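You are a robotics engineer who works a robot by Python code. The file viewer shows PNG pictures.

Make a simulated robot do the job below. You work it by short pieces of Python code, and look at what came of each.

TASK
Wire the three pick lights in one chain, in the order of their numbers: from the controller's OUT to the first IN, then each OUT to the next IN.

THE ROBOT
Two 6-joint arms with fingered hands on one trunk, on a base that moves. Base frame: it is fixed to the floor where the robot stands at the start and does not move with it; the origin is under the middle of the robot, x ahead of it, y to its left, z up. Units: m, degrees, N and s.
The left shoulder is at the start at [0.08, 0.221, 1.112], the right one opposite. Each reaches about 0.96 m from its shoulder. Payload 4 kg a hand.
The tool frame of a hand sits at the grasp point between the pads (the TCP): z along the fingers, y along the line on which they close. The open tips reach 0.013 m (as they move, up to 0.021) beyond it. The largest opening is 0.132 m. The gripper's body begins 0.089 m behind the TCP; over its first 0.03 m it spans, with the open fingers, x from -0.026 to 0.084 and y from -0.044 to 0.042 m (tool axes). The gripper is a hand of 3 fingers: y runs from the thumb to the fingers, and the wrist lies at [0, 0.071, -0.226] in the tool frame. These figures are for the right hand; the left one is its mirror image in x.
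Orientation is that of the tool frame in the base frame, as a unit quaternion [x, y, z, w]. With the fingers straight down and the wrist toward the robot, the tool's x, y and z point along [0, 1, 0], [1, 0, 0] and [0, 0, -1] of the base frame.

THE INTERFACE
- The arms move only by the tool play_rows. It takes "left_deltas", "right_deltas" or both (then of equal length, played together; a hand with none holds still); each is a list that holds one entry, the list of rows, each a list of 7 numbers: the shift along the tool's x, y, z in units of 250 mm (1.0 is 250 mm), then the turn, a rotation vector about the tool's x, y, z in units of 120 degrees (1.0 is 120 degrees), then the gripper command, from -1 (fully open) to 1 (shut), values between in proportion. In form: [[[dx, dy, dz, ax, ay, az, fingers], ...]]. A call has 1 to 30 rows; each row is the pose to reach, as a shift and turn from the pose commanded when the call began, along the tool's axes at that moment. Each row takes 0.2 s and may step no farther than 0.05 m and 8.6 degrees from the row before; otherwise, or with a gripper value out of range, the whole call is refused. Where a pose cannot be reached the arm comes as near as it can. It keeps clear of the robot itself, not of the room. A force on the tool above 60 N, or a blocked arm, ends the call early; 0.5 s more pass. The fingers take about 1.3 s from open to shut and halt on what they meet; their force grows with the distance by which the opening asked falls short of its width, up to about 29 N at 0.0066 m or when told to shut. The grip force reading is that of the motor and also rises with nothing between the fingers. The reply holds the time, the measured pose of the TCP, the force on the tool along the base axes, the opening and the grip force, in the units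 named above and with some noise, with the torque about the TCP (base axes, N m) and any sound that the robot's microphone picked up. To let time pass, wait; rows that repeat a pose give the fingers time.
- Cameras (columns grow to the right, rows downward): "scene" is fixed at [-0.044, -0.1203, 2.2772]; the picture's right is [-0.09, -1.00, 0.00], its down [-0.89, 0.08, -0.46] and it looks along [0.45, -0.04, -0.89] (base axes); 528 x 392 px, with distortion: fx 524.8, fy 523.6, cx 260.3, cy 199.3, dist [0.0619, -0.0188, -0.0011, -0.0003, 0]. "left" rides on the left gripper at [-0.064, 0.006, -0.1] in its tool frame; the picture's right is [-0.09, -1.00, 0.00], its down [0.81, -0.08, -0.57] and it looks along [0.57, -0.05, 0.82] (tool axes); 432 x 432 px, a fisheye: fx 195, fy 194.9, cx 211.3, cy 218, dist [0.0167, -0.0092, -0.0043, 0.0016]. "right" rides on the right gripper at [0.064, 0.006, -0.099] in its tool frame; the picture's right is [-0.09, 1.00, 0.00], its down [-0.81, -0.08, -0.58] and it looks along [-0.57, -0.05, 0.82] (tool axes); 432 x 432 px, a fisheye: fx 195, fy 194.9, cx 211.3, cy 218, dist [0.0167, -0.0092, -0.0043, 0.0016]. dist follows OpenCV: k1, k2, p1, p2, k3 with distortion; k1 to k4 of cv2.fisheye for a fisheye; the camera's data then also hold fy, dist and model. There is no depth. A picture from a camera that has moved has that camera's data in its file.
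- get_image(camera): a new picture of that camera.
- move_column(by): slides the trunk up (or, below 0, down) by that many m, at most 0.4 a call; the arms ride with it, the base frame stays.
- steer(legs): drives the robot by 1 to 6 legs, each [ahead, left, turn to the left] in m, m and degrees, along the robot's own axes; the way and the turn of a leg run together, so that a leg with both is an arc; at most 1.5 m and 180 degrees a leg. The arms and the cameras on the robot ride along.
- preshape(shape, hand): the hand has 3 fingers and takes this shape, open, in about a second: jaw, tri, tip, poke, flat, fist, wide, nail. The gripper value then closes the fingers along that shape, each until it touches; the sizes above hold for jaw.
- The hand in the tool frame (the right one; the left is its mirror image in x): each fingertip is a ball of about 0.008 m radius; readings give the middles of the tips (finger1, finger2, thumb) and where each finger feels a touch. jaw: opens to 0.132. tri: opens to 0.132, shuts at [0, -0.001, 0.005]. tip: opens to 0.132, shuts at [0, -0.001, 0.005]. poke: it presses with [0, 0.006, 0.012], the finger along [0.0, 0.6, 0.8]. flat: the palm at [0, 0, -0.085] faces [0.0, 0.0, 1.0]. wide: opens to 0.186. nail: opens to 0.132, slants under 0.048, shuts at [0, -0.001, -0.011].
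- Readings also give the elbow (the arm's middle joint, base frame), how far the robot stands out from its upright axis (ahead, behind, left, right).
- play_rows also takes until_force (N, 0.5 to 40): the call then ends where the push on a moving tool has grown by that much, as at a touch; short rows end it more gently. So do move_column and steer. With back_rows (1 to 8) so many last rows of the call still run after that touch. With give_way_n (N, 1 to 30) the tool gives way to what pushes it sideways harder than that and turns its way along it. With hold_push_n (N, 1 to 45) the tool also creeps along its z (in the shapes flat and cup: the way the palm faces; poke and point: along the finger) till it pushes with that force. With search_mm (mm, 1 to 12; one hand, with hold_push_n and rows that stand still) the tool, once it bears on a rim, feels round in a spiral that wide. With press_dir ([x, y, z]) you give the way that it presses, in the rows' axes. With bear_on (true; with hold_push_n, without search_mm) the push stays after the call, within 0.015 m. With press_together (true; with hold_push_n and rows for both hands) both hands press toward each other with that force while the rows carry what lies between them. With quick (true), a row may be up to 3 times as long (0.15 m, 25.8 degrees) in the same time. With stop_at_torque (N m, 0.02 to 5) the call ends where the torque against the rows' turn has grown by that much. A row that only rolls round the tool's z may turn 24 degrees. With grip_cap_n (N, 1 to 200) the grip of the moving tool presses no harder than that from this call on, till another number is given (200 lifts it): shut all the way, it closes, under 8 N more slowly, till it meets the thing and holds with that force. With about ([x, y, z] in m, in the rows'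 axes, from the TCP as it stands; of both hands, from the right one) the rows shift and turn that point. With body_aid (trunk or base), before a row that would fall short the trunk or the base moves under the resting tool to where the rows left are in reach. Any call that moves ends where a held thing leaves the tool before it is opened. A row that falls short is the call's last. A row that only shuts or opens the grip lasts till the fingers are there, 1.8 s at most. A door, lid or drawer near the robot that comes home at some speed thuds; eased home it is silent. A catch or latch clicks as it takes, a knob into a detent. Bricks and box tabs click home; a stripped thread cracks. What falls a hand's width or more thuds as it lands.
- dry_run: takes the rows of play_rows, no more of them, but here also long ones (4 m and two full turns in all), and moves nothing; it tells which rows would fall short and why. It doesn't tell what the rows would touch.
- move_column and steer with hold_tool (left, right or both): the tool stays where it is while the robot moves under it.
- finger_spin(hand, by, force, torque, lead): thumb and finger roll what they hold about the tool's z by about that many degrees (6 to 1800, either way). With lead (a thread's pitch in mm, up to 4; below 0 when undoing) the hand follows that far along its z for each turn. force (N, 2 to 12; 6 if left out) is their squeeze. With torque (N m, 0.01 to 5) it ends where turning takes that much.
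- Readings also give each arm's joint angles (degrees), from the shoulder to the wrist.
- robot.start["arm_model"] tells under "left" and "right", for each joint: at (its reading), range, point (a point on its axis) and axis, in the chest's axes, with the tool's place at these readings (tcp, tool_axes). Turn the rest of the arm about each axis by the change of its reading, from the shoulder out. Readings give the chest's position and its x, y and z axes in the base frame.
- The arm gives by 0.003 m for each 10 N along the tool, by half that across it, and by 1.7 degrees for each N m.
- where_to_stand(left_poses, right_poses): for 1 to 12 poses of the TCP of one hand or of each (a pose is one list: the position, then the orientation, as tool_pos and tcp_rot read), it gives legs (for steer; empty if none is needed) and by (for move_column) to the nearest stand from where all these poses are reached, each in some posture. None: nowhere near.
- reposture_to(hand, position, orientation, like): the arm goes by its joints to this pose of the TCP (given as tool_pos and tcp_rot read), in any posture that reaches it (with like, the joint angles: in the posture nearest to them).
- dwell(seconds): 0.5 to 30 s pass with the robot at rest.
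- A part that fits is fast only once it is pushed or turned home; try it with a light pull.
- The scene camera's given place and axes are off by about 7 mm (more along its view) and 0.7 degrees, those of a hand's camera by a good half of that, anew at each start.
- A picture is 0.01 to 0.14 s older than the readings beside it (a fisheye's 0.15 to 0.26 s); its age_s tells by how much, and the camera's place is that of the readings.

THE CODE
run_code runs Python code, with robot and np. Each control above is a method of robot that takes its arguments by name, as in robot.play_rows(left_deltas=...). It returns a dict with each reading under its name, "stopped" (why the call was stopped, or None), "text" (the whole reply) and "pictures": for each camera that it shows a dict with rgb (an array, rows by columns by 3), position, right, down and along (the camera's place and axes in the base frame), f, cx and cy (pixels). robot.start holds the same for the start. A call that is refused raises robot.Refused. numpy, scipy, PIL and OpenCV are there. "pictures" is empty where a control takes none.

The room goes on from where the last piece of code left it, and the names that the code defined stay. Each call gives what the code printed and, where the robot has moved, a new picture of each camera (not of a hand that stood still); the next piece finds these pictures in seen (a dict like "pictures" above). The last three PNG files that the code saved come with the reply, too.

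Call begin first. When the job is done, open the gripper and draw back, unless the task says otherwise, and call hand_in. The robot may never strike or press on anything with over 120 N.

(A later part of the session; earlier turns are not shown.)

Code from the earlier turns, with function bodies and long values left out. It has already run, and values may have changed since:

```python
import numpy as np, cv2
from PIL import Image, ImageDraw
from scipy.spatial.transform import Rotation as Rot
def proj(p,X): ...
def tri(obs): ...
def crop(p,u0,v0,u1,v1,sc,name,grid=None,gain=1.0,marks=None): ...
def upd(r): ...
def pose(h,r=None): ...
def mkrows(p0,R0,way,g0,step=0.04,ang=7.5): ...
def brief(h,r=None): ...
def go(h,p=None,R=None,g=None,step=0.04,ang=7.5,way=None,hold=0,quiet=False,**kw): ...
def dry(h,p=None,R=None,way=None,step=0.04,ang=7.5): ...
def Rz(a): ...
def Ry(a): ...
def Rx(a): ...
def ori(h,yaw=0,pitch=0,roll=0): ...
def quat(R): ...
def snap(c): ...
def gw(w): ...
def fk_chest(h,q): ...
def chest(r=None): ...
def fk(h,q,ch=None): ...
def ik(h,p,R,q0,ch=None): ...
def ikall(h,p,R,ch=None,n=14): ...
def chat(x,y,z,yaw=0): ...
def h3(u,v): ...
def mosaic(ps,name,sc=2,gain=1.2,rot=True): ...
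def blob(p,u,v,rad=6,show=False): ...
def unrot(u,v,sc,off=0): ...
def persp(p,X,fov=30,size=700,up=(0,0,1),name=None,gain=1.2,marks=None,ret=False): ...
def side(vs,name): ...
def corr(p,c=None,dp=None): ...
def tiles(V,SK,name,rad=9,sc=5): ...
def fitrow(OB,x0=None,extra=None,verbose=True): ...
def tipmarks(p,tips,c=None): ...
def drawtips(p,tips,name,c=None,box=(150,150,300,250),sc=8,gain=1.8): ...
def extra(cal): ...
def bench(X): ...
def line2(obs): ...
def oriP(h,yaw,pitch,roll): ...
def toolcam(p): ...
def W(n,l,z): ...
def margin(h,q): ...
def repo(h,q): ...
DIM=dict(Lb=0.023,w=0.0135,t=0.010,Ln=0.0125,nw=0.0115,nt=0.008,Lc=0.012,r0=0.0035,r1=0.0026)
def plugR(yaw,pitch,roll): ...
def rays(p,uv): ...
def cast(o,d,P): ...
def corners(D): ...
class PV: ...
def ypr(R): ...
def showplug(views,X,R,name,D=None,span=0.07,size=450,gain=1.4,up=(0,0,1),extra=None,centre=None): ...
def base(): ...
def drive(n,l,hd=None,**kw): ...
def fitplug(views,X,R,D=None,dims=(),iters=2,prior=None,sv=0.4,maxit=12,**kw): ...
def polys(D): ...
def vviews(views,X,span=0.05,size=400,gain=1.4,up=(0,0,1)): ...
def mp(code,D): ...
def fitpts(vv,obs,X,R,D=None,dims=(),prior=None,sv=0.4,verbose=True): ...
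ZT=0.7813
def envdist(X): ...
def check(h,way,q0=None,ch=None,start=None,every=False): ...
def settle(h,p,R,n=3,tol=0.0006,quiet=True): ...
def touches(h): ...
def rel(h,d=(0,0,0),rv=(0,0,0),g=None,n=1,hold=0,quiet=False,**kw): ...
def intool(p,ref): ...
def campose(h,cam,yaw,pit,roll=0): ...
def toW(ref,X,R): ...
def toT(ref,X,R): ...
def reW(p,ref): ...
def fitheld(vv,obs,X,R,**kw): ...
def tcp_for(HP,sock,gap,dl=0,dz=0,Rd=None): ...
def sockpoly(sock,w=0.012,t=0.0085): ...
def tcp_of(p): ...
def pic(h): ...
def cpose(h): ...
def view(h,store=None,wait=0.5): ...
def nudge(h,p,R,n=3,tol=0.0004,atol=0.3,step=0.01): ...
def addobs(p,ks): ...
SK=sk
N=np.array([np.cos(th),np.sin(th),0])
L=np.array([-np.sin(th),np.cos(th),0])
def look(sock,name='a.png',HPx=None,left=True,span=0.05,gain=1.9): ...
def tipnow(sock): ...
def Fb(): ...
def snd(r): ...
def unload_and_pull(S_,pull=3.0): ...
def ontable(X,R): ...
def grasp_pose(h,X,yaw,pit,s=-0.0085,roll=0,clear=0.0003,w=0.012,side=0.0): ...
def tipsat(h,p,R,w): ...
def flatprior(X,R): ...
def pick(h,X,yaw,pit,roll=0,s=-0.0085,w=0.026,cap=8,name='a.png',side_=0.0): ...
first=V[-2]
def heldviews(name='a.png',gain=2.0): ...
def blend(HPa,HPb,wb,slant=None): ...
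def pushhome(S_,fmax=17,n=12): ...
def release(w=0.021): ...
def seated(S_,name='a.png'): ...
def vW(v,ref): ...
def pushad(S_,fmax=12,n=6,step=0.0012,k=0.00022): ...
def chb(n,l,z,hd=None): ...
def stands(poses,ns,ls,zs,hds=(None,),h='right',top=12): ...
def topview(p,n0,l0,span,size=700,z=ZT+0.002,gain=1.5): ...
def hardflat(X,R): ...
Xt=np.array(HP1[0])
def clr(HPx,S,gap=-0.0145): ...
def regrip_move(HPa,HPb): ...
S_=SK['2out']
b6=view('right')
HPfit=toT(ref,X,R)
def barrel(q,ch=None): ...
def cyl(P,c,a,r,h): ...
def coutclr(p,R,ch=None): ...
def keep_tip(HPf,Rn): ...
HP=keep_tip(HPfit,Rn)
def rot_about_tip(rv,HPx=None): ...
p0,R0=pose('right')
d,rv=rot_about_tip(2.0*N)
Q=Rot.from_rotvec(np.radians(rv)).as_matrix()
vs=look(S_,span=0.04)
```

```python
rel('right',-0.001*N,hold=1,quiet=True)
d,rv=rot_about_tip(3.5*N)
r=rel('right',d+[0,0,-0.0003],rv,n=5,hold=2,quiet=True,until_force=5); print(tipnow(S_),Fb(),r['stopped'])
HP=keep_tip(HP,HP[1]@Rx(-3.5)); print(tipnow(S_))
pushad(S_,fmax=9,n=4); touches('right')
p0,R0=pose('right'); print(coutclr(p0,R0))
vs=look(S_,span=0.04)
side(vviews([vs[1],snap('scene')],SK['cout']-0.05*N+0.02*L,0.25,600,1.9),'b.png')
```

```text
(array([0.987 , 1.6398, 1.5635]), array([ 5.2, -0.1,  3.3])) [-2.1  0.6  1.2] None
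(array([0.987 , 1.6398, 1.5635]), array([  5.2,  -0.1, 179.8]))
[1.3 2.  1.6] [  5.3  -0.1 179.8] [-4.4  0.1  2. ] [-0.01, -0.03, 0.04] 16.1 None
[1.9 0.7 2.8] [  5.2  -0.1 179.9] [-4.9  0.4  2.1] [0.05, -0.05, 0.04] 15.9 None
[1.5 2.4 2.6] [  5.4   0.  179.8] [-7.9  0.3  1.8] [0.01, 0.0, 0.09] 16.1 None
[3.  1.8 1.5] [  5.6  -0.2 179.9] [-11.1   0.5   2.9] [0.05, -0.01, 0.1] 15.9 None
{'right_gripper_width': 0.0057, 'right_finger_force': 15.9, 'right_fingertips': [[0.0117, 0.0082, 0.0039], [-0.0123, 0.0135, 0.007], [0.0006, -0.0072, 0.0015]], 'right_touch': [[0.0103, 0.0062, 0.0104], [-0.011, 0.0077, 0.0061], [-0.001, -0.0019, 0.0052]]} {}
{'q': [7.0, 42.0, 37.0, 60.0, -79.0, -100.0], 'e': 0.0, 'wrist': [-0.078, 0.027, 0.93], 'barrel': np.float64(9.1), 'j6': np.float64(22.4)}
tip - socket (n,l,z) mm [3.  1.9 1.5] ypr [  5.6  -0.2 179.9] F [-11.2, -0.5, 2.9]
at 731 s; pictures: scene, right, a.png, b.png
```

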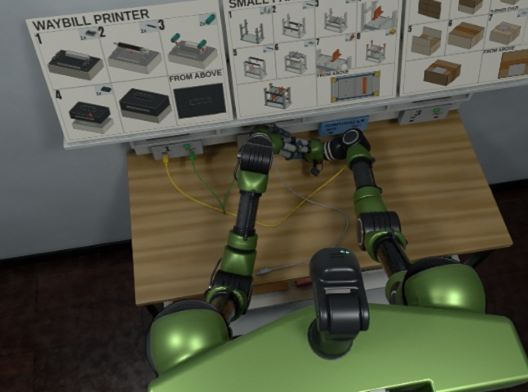

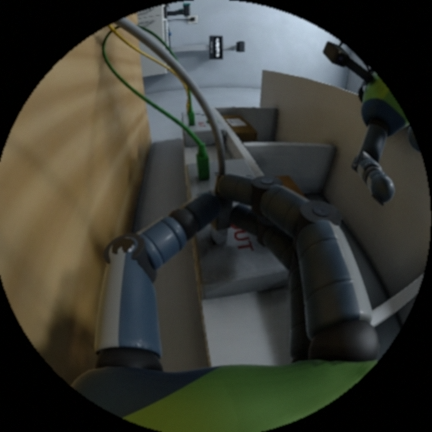

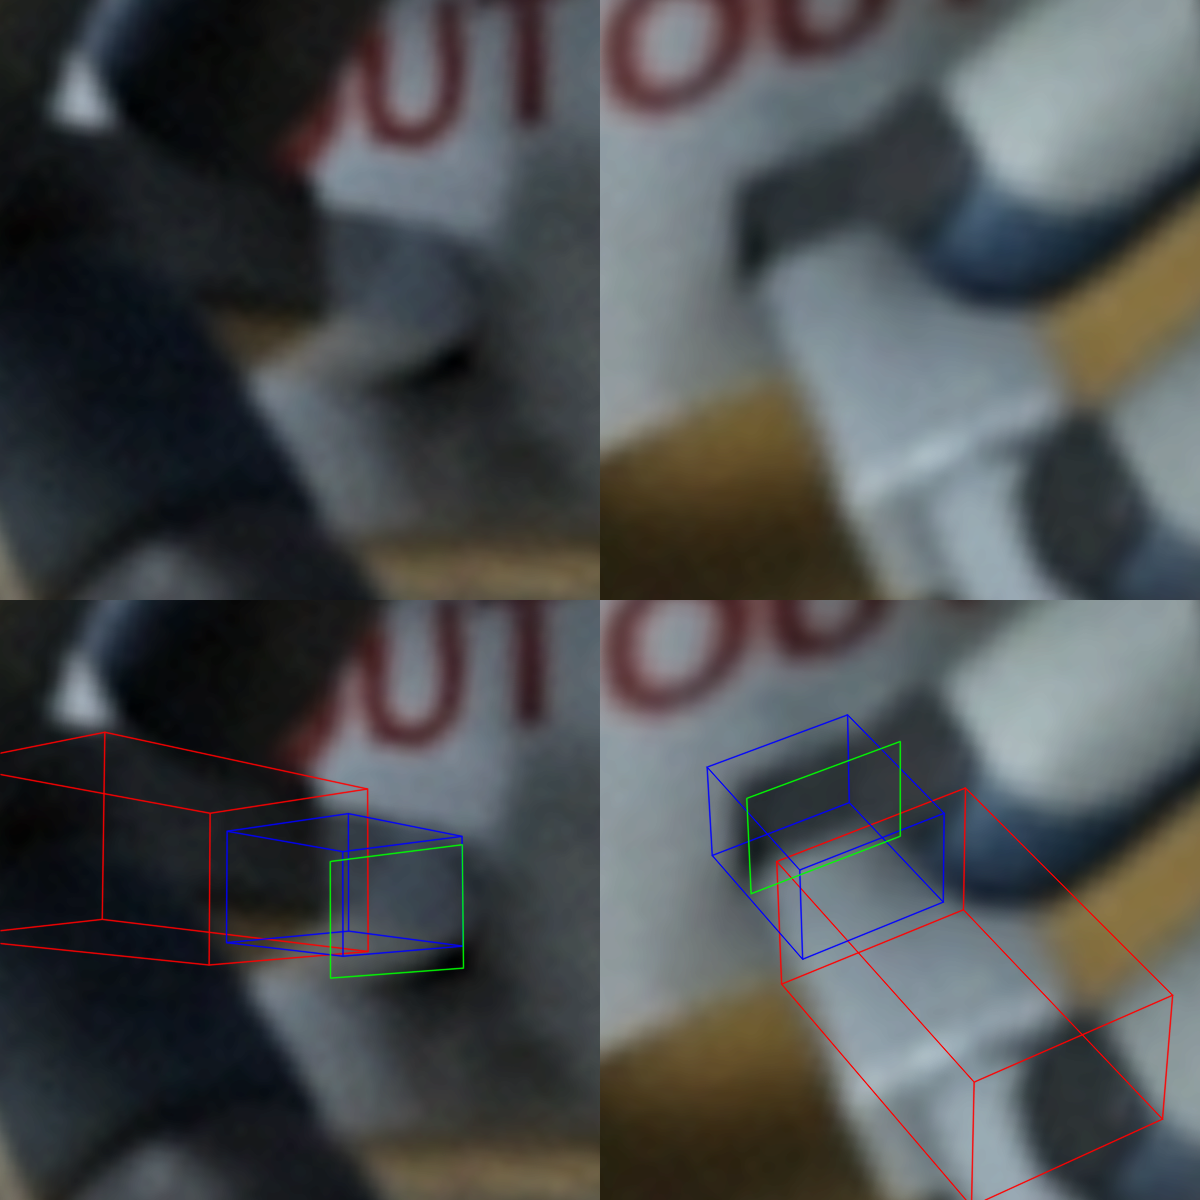

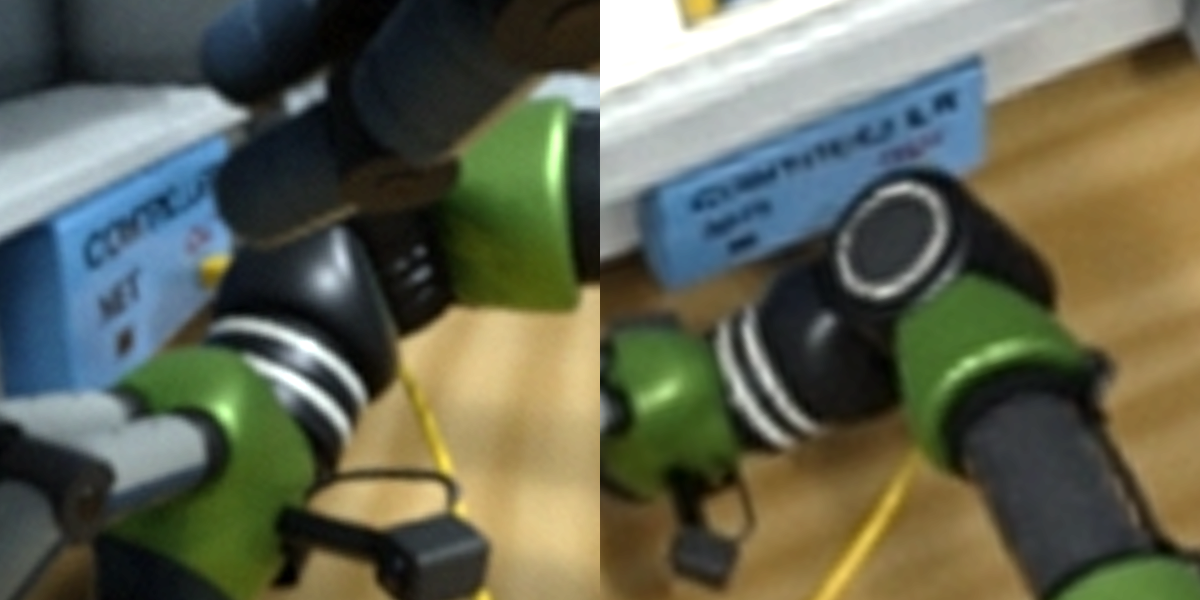

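```python
rel('right',-0.012*N,n=4,hold=2,grip_cap_n=9); touches('right')
rel('right',-0.05*N,n=4,hold=1); touches('right')
b=view('right'); l=pic('left')
X,R=toW(b['tcp'],*HPfit)
showplug([corr(b),corr(l)],X,R,'a.png',span=0.06,size=560,gain=1.9)
side(vviews([toolcam(b6),toolcam(b)],Xt,0.06,500,2.0,up=(0,0,-1)),'b.png')
```

```text
right t 732.9 pos [0.8181, -0.2372, 0.8946] q [0.014, 0.655, 0.754, 0.057] F [-0.6, 0.0, 0.2] T [-0.02, 0.02, 0.02] w 0.0 gf 7.0 J [7.5, 37.8, 0.0, 45.2, 58.9, -81.1, -96.8] stopped: stopped in row 6 (right hand): the held thing left the tool; the commanded pose is now the measured one
{'right_gripper_width': 0.0, 'right_finger_force': 7.0, 'right_fingertips': [[0.0119, 0.0047, 0.0049], [-0.0122, 0.005, 0.0063], [0.0003, -0.0056, 0.0039]]} {'heard': 'thud'}
right t 734.4 pos [0.7692, -0.2429, 0.8955] q [0.014, 0.655, 0.754, 0.058] F [0.9, -0.9, 0.3] T [0.0, 0.02, 0.03] w 0.0 gf 9.2 J [8.3, 26.7, 0.0, 63.8, 58.2, -85.6, -90.6] stopped: None
{'right_gripper_width': 0.0, 'right_finger_force': 9.2, 'right_fingertips': [[0.0123, 0.0034, 0.004], [-0.0116, 0.0038, 0.0042], [-0.0004, -0.0044, 0.0024]]} {}
at 735 s; pictures: scene, right, a.png, b.png
```

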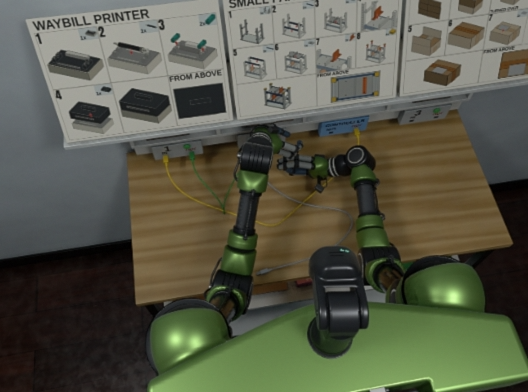

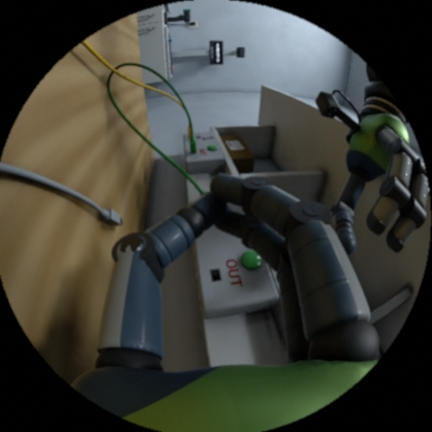

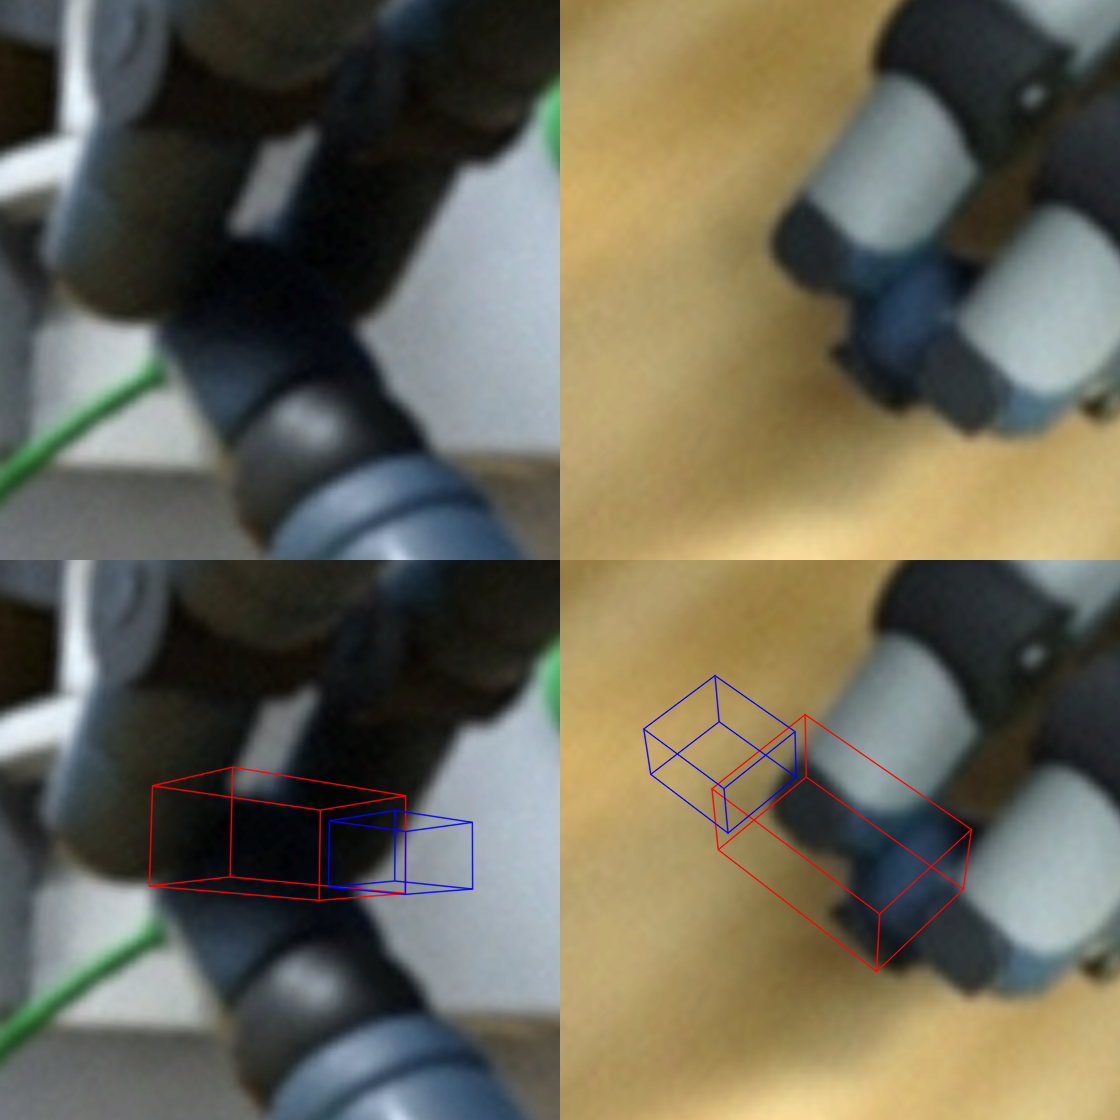

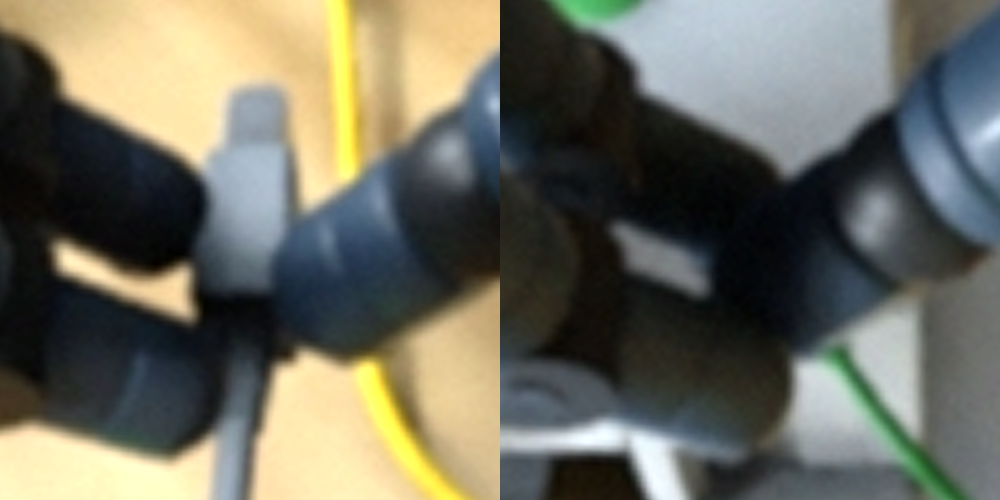

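```python
rel('right',-0.03*N+[0,0,0.01],g=gw(0.024),n=3,hold=1,quiet=True)
a=view('right')
pl,Rl=pose('left')
pc,Rc=campose('left',W(-0.20,0.43,0.97),-45,30)
w=[(pl-0.06*N+0.03*L,Rl,None),(pc,Rc,None)]; print(bench(pc))
check('left',w); go('left',way=w,quiet=True); l=view('left')
Image.fromarray(np.hstack([topview(corr(a),-0.08,0.30,0.25,600,gain=2.0),topview(corr(l),-0.08,0.30,0.25,600,gain=2.0)])).save('a.png')
Image.fromarray(topview(snap('scene'),-0.2,0.2,0.8,800,gain=1.3)).save('b.png')
```

```text
[-0.1277  0.353   0.9154]
rows 6 end q [ -19.   18.  107.  -21.  -81. -115.] margin 33.925 @5; ikerr -0.000 @2; jump -6.826 @1; wrist 0.128 ledge@0; elbow 0.201 table@1; fore 0.220 ledge@0; tcp 0.108 face@0; cam 0.121 ledge@0;
at 741 s; pictures: scene, right, left, a.png, b.png
```

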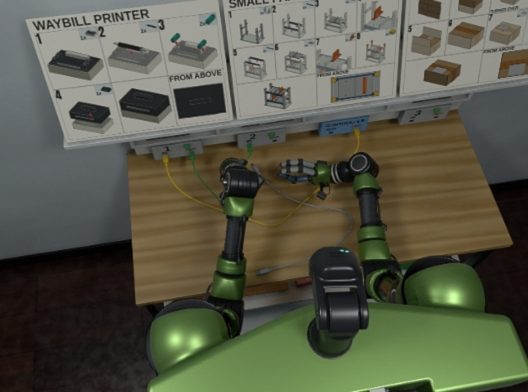

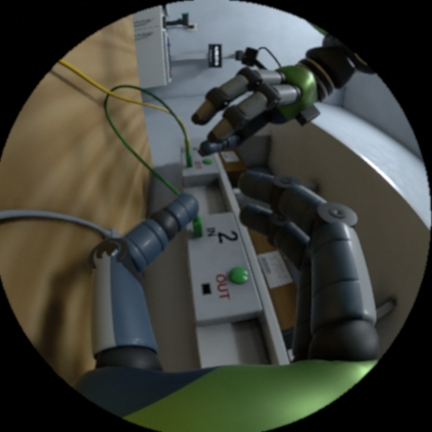

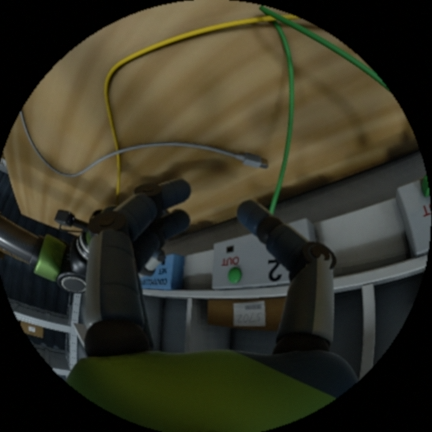

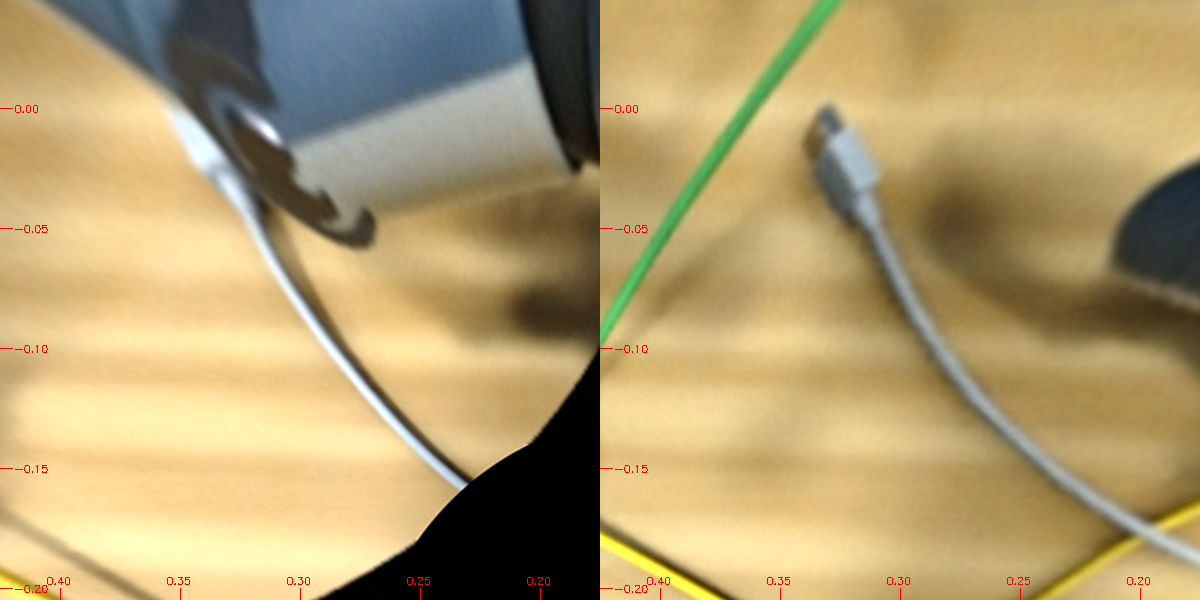

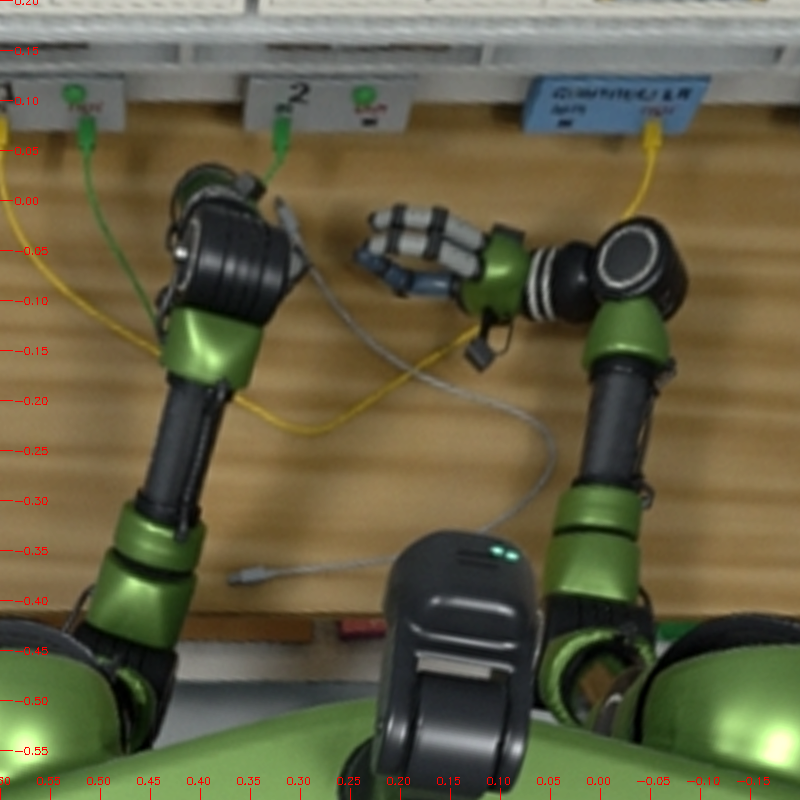

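```python
pl,Rl=pose('left')
wl=[(pl+0.05*L-0.04*N+[0,0,0.05],Rl,None),(W(-0.25,0.64,1.0),oriP('left',-55,50,0),None)]
check('left',wl); go('left',way=wl,quiet=True)
XC=W(-0.080,0.298,ZT+0.006); yc=35
pg,Rg=grasp_pose('right',XC,yc,3,s=0,w=0.004)
w=[(W(-0.15,0.255,0.875),oriP('right',45,12,55),None),(W(-0.13,0.265,0.85),oriP('right',40,8,20),None),(pg+[0,0,0.025]-0.015*N,Rg,None)]
check('right',w+[(pg,Rg,None)])
pd=W(-0.175,0.225,0.815); check('right',w+[(pg,Rg,None),(pd,oriP('right',48,3,0),None)])
```

```text
rows 10 end q [  36.    9.  128.   41.  -88. -150.] margin 15.498 @6; ikerr -0.000 @3; jump -9.050 @7; wrist 0.152 ledge@0; elbow 0.202 table@0; fore 0.253 ledge@0; tcp 0.140 face@0; cam 0.164 ledge@2;
rows 17 end q [-24.  39.  57. -40. -89. -96.] margin 8.429 @7; ikerr -0.000 @14; jump -8.568 @16; wrist 0.056 ledge@10; elbow 0.195 table@0; fore 0.145 ledge@7; tcp 0.014 table@16; cam 0.085 table@0;
rows 21 end q [ -20.   18.   95.  -35.  -92. -119.] margin 8.429 @7; ikerr -0.000 @18; jump -11.980 @17; wrist 0.056 ledge@10; elbow 0.195 table@0; fore 0.145 ledge@7; tcp 0.014 table@16; cam 0.085 table@0;
at 744 s; pictures: scene, left
```

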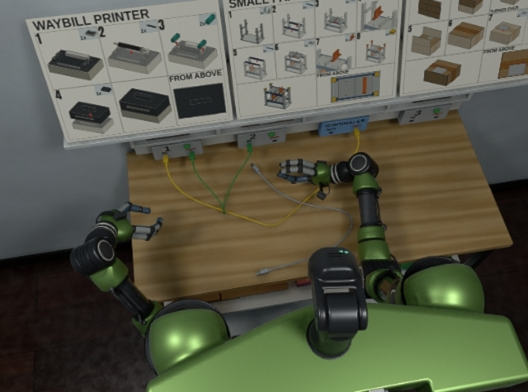

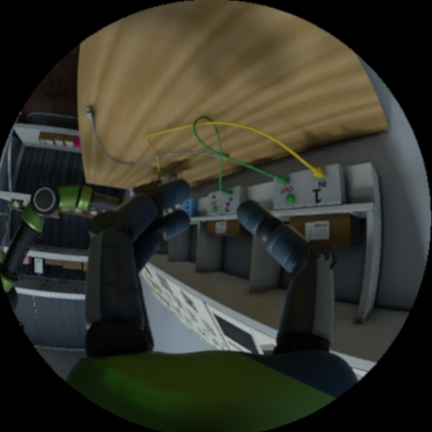

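```python
w=[(W(-0.17,0.255,0.865),oriP('right',45,12,55),None),(W(-0.16,0.265,0.83),oriP('right',40,8,20),None),(pg+[0,0,0.018]-0.02*N-0.012*L,Rg,None)]
check('right',w+[(pg,Rg,None)])
go('right',way=w,step=0.025,ang=5,hold=1); a=view('right')
XS1=W(-0.03,0.325,ZT+0.00715)
Image.fromarray(np.hstack([topview(corr(a),-0.06,0.30,0.12,600,z=ZT+0.007,gain=2.0),vviews([corr(a)],XS1,0.07,600,2.2)[0]['rgb']])).save('a.png')
```

```text
rows 17 end q [-24.  39.  57. -40. -89. -96.] margin 7.581 @7; ikerr -0.000 @14; jump -10.725 @16; wrist 0.078 ledge@9; elbow 0.195 table@0; fore 0.164 table@0; tcp 0.014 table@16; cam 0.084 table@0;
right t 749.9 pos [0.7562, -0.2126, 0.8112] q [-0.304, 0.952, 0.008, 0.025] F [-1.1, -0.2, 0.4] T [0.01, 0.0, -0.03] w 0.0247 gf 0.1 J [-23.8, 34.2, 0.0, 68.8, -39.5, -93.8, -100.8] stopped: None
at 750 s; pictures: scene, right, a.png
```

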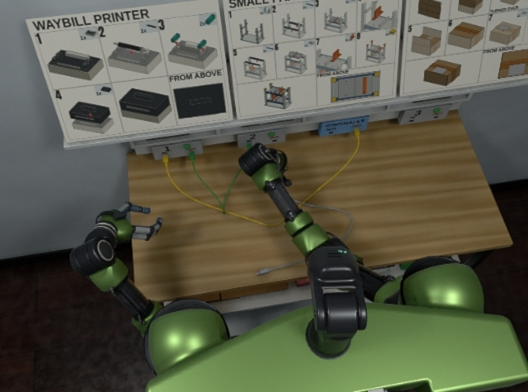

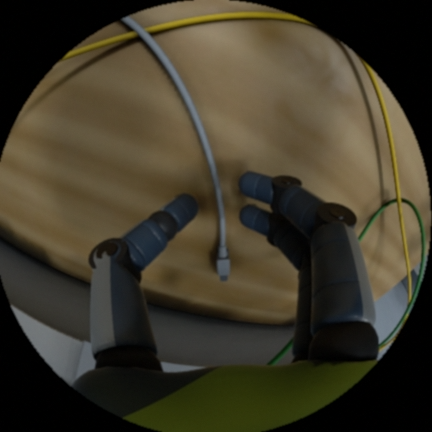

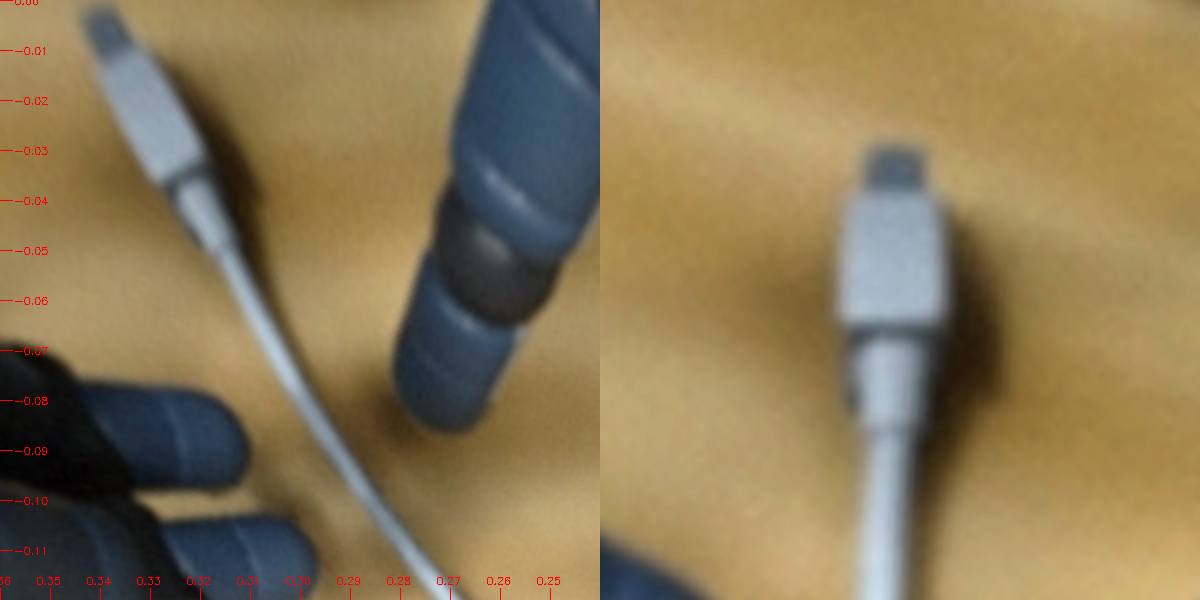

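```python
XC=W(-0.076,0.3015,ZT+0.006)
pg,Rg=grasp_pose('right',XC,yc,3,s=0,w=0.004)
go('right',pg+[0,0,0.005],Rg,gw(0.018),step=0.008,hold=1,quiet=True,until_force=3)
r=rel('right',[0,0,-0.008],n=10,until_force=1.8); touches('right'); b1=view('right')
rel('right',[0,0,0.0006],hold=1,quiet=True)
r=rel('right',g=1.0,hold=3,grip_cap_n=3); touches('right'); b2=view('right')
side(vviews([toolcam(b1),toolcam(b2)],np.array([-0.015,0,0.007]),0.11,600,2.0,up=(0,0,-1)),'a.png')
```

```text
right t 754.7 pos [0.7805, -0.1955, 0.796] q [-0.3, 0.954, 0.007, 0.024] F [0.2, -0.7, 1.2] T [0.01, 0.0, 0.04] w 0.018 gf 0.0 J [-24.1, 39.9, 0.0, 56.3, -39.6, -89.1, -95.9] stopped: None
{'right_gripper_width': 0.018, 'right_finger_force': 0.0, 'right_fingertips': [[0.0119, 0.017, 0.0058], [-0.0121, 0.0172, 0.005], [0.0002, -0.0179, 0.0044]], 'right_touch': [[0.0156, 0.0162, 0.0159], None, None]} {}
right t 757.9 pos [0.7806, -0.1959, 0.7967] q [-0.3, 0.954, 0.007, 0.024] F [-0.2, -0.6, 2.5] T [-0.02, 0.03, 0.01] w 0.0 gf 2.9 J [-24.1, 39.9, 0.0, 56.3, -39.6, -89.1, -95.9] stopped: None
{'right_gripper_width': 0.0, 'right_finger_force': 2.9, 'right_fingertips': [[0.0121, 0.0054, 0.0055], [-0.0119, 0.0052, 0.0053], [-0.0007, -0.0109, 0.005]], 'right_touch': [[0.0153, 0.0042, 0.0147], None, [0.005, -0.0112, 0.0155]]} {}
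at 758 s; pictures: scene, right, a.png
```

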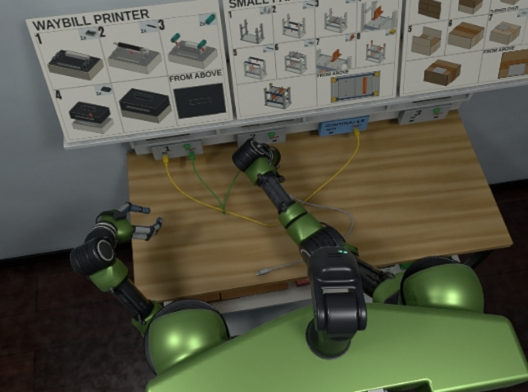

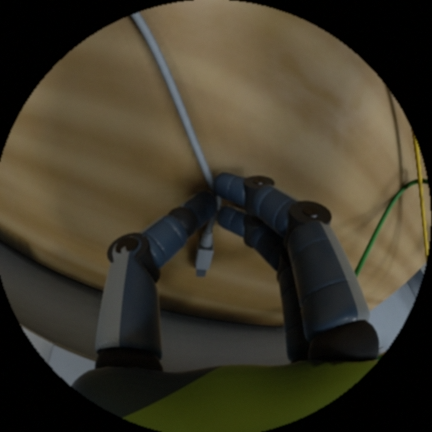

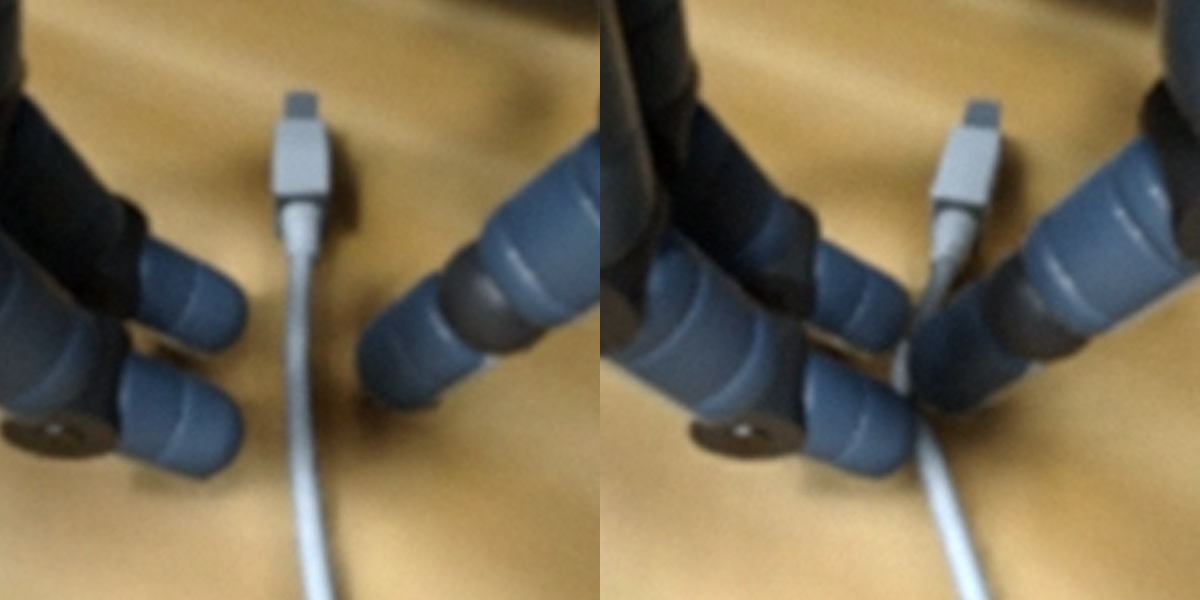

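```python
rel('right',[0,0,0.002],n=2,hold=2); touches('right')
rel('right',-0.035*N-0.018*L+[0,0,0.001],n=8,hold=1); touches('right'); b3=view('right')
side(vviews([toolcam(b2),toolcam(b3)],np.array([-0.015,0,0.007]),0.11,600,2.0,up=(0,0,-1)),'a.png')
```

```text
right t 759.3 pos [0.7803, -0.1942, 0.7972] q [-0.3, 0.954, 0.007, 0.024] F [0.8, 0.6, -0.5] T [-0.01, 0.02, 0.01] w 0.0 gf 2.7 J [-24.1, 39.8, 0.0, 56.7, -39.6, -89.3, -96.1] stopped: None
{'right_gripper_width': 0.0, 'right_finger_force': 2.7, 'right_fingertips': [[0.0121, 0.0054, 0.0055], [-0.0119, 0.0052, 0.0053], [0.0005, -0.009, 0.0041]]} {}
right t 761.5 pos [0.7484, -0.2169, 0.7985] q [-0.3, 0.954, 0.008, 0.024] F [-0.9, -0.5, 0.3] T [-0.04, 0.0, 0.0] w 0.0 gf 3.0 J [-23.9, 32.2, 0.0, 70.0, -39.6, -93.6, -99.8] stopped: None
{'right_gripper_width': 0.0, 'right_finger_force': 3.0, 'right_fingertips': [[0.0121, 0.0054, 0.0055], [-0.0119, 0.0052, 0.0053], [0.0005, -0.009, 0.0041]]} {}
at 762 s; pictures: scene, right, a.png
```

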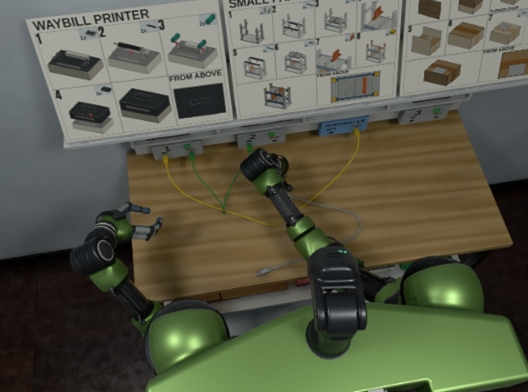

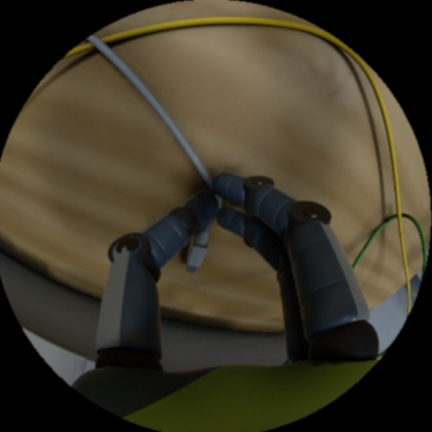

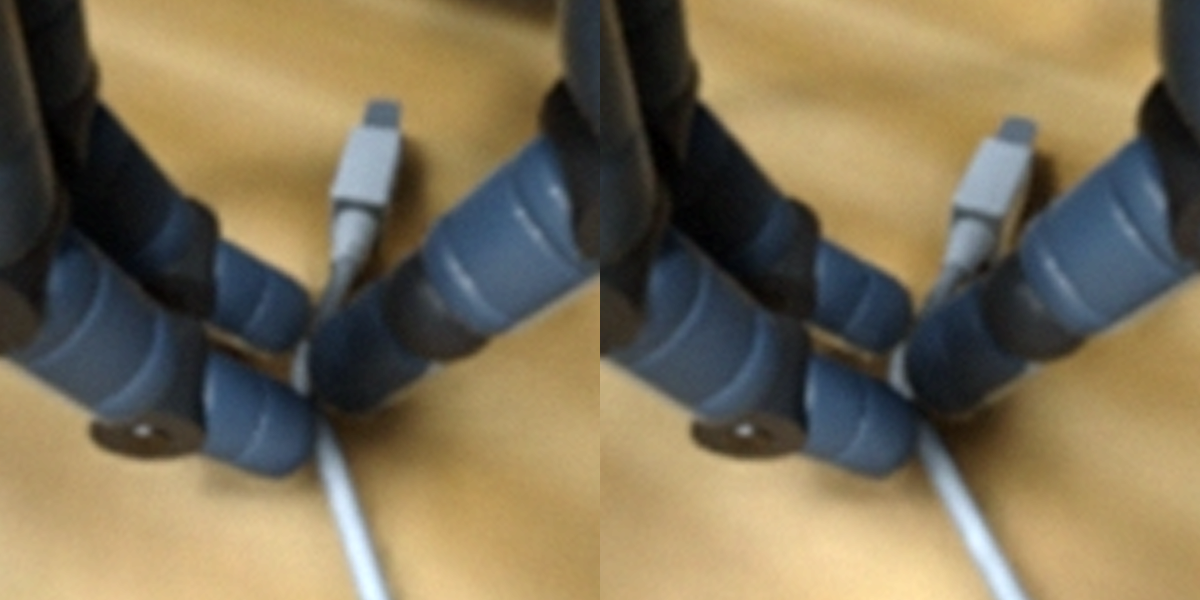

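```python
rel('right',-0.058*N-0.02*L+[0,0,-0.0007],n=12,hold=1); b3=view('right')
rel('right',g=gw(0.004),hold=2,quiet=True); rel('right',g=gw(0.010),hold=2,quiet=True); rel('right',g=gw(0.022),hold=2); b4=view('right')
rel('right',[0,0,0.022],n=3,hold=1,quiet=True); b5=view('right')
side(vviews([toolcam(b3),toolcam(b4)],np.array([-0.025,0,0.007]),0.11,600,2.0,up=(0,0,-1)),'a.png')
Image.fromarray(topview(corr(b5),-0.14,0.28,0.12,600,z=ZT+0.007,gain=1.8)).save('b.png')
```

```text
right t 765.0 pos [0.6905, -0.2404, 0.7977] q [-0.299, 0.954, 0.008, 0.025] F [0.5, 0.0, -0.5] T [0.0, 0.01, -0.02] w 0.0 gf 3.0 J [-24.6, 22.2, 0.0, 85.8, -40.2, -98.5, -103.1] stopped: None
right t 768.7 pos [0.6903, -0.2405, 0.7977] q [-0.3, 0.954, 0.007, 0.024] F [0.6, 0.2, 0.0] T [0.02, 0.01, -0.01] w 0.0216 gf 0.0 J [-24.6, 22.2, 0.0, 85.8, -40.2, -98.6, -103.1] stopped: None
at 771 s; pictures: scene, right, a.png, b.png
```

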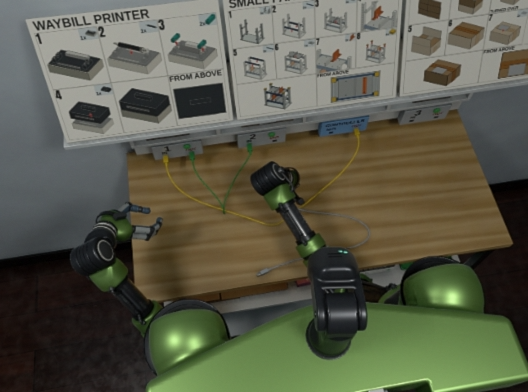

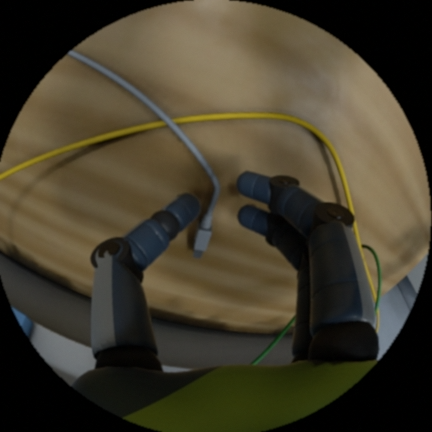

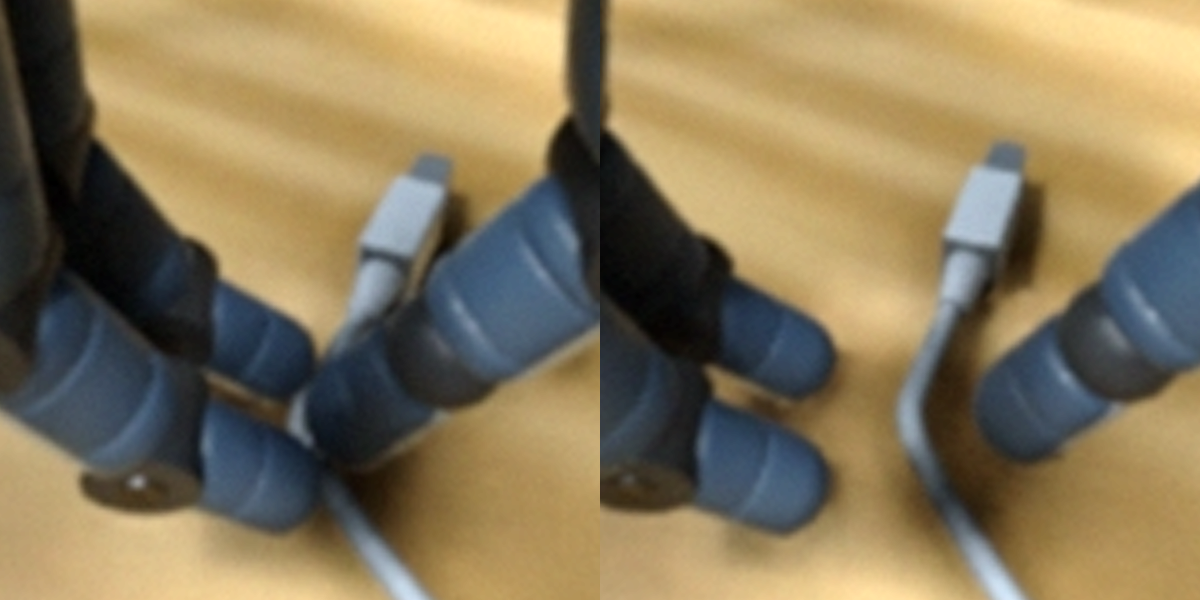

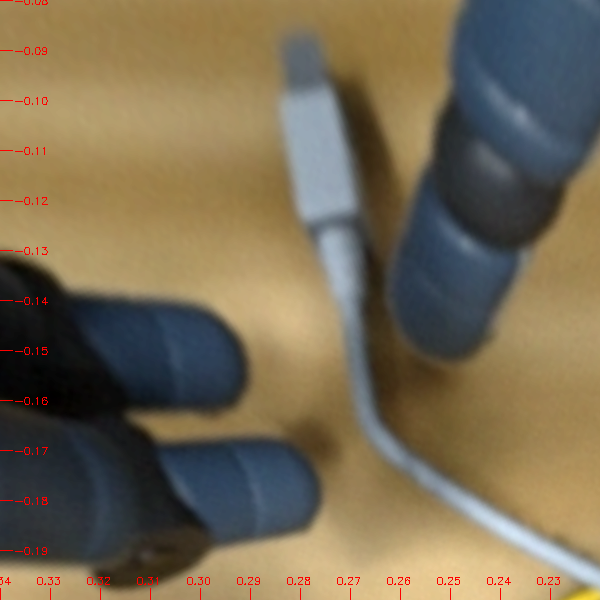

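```python
XS1=W(-0.1175,0.273,ZT+0.00715); yaw=15
pg,Rg=grasp_pose('right',XS1,yaw+3,10,s=-0.0085)
r=upd(robot.move_column(by=0.035,hold_tool='both')); print(r['chest position'])
check('right',[(pg+Rg@[0,0,-0.020],Rg,None),(pg,Rg,None)])
go('right',pg+Rg@[0,0,-0.020],Rg,gw(0.024),step=0.012,ang=5,hold=2)
b=view('right')
showplug([corr(b5),corr(b)],XS1,plugR(yaw,0,90),'a.png',span=0.07,size=560,gain=1.8)
```

```text
[0.0961, -0.2366, 1.321]
rows 4 end q [-24.  28.  71. -41. -96. -80.] margin 15.935 @2; ikerr -0.000 @3; jump -6.581 @2; wrist 0.121 ledge@2; elbow 0.232 table@0; fore 0.213 ledge@2; tcp 0.016 table@3; cam 0.089 table@3;
right t 773.3 pos [0.7304, -0.2303, 0.818] q [-0.154, 0.984, 0.013, 0.087] F [0.3, 0.0, 0.8] T [0.0, -0.03, 0.01] w 0.0234 gf 0.0 J [-24.4, 27.0, 0.0, 75.4, -41.9, -99.6, -82.3] stopped: None
at 774 s; pictures: scene, right, a.png
```

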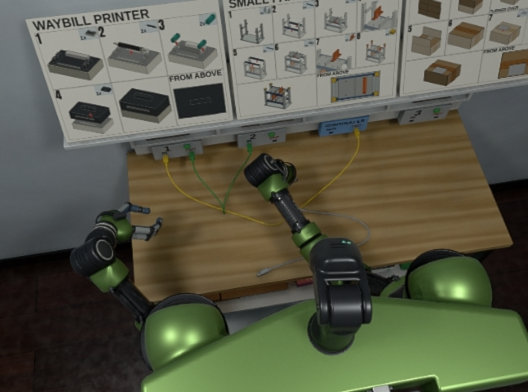

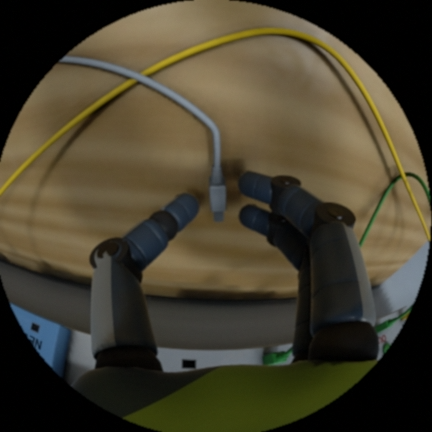

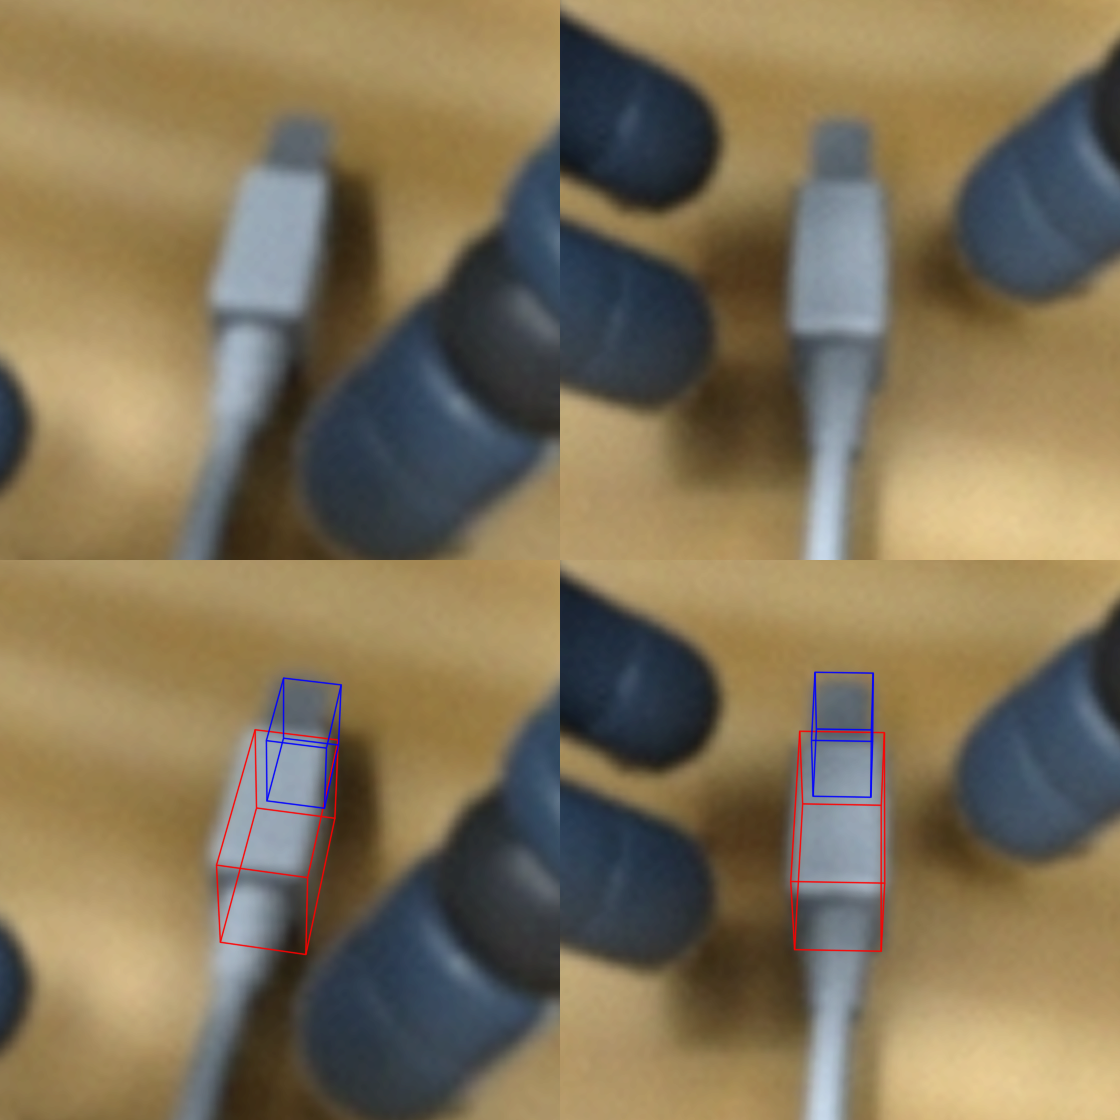

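```python
ax=Rz(yaw)@[1,0,0]; XS1=XS1-0.0005*ax
b3=pick('right',XS1,yaw+3.5,8,s=-0.0085,w=0.023)
side(vviews([toolcam(first),toolcam(b3)],Xt,0.06,500,1.9,up=(0,0,-1)),'a.png')
```

```text
right t 777.4 pos [0.7337, -0.2304, 0.7982] q [-0.163, 0.984, 0.012, 0.067] F [0.3, 0.4, 0.1] T [0.03, -0.02, -0.01] w 0.0235 gf 0.0 J [-23.9, 28.5, 0.0, 69.9, -40.9, -97.3, -82.0] stopped: stopped in row 8 (right hand): the force on the tool changed by as much as was asked; the commanded pose now lies on the row's line, as far along as the tool got
planned [ 0.7319 -0.2303  0.7967]
{'right_gripper_width': 0.0235, 'right_finger_force': 0.0, 'right_fingertips': [[0.0118, 0.0202, 0.0049], [-0.0121, 0.0196, 0.0054], [0.0006, -0.0217, 0.004]]} {}
at 778 s; pictures: scene, right, a.png
```

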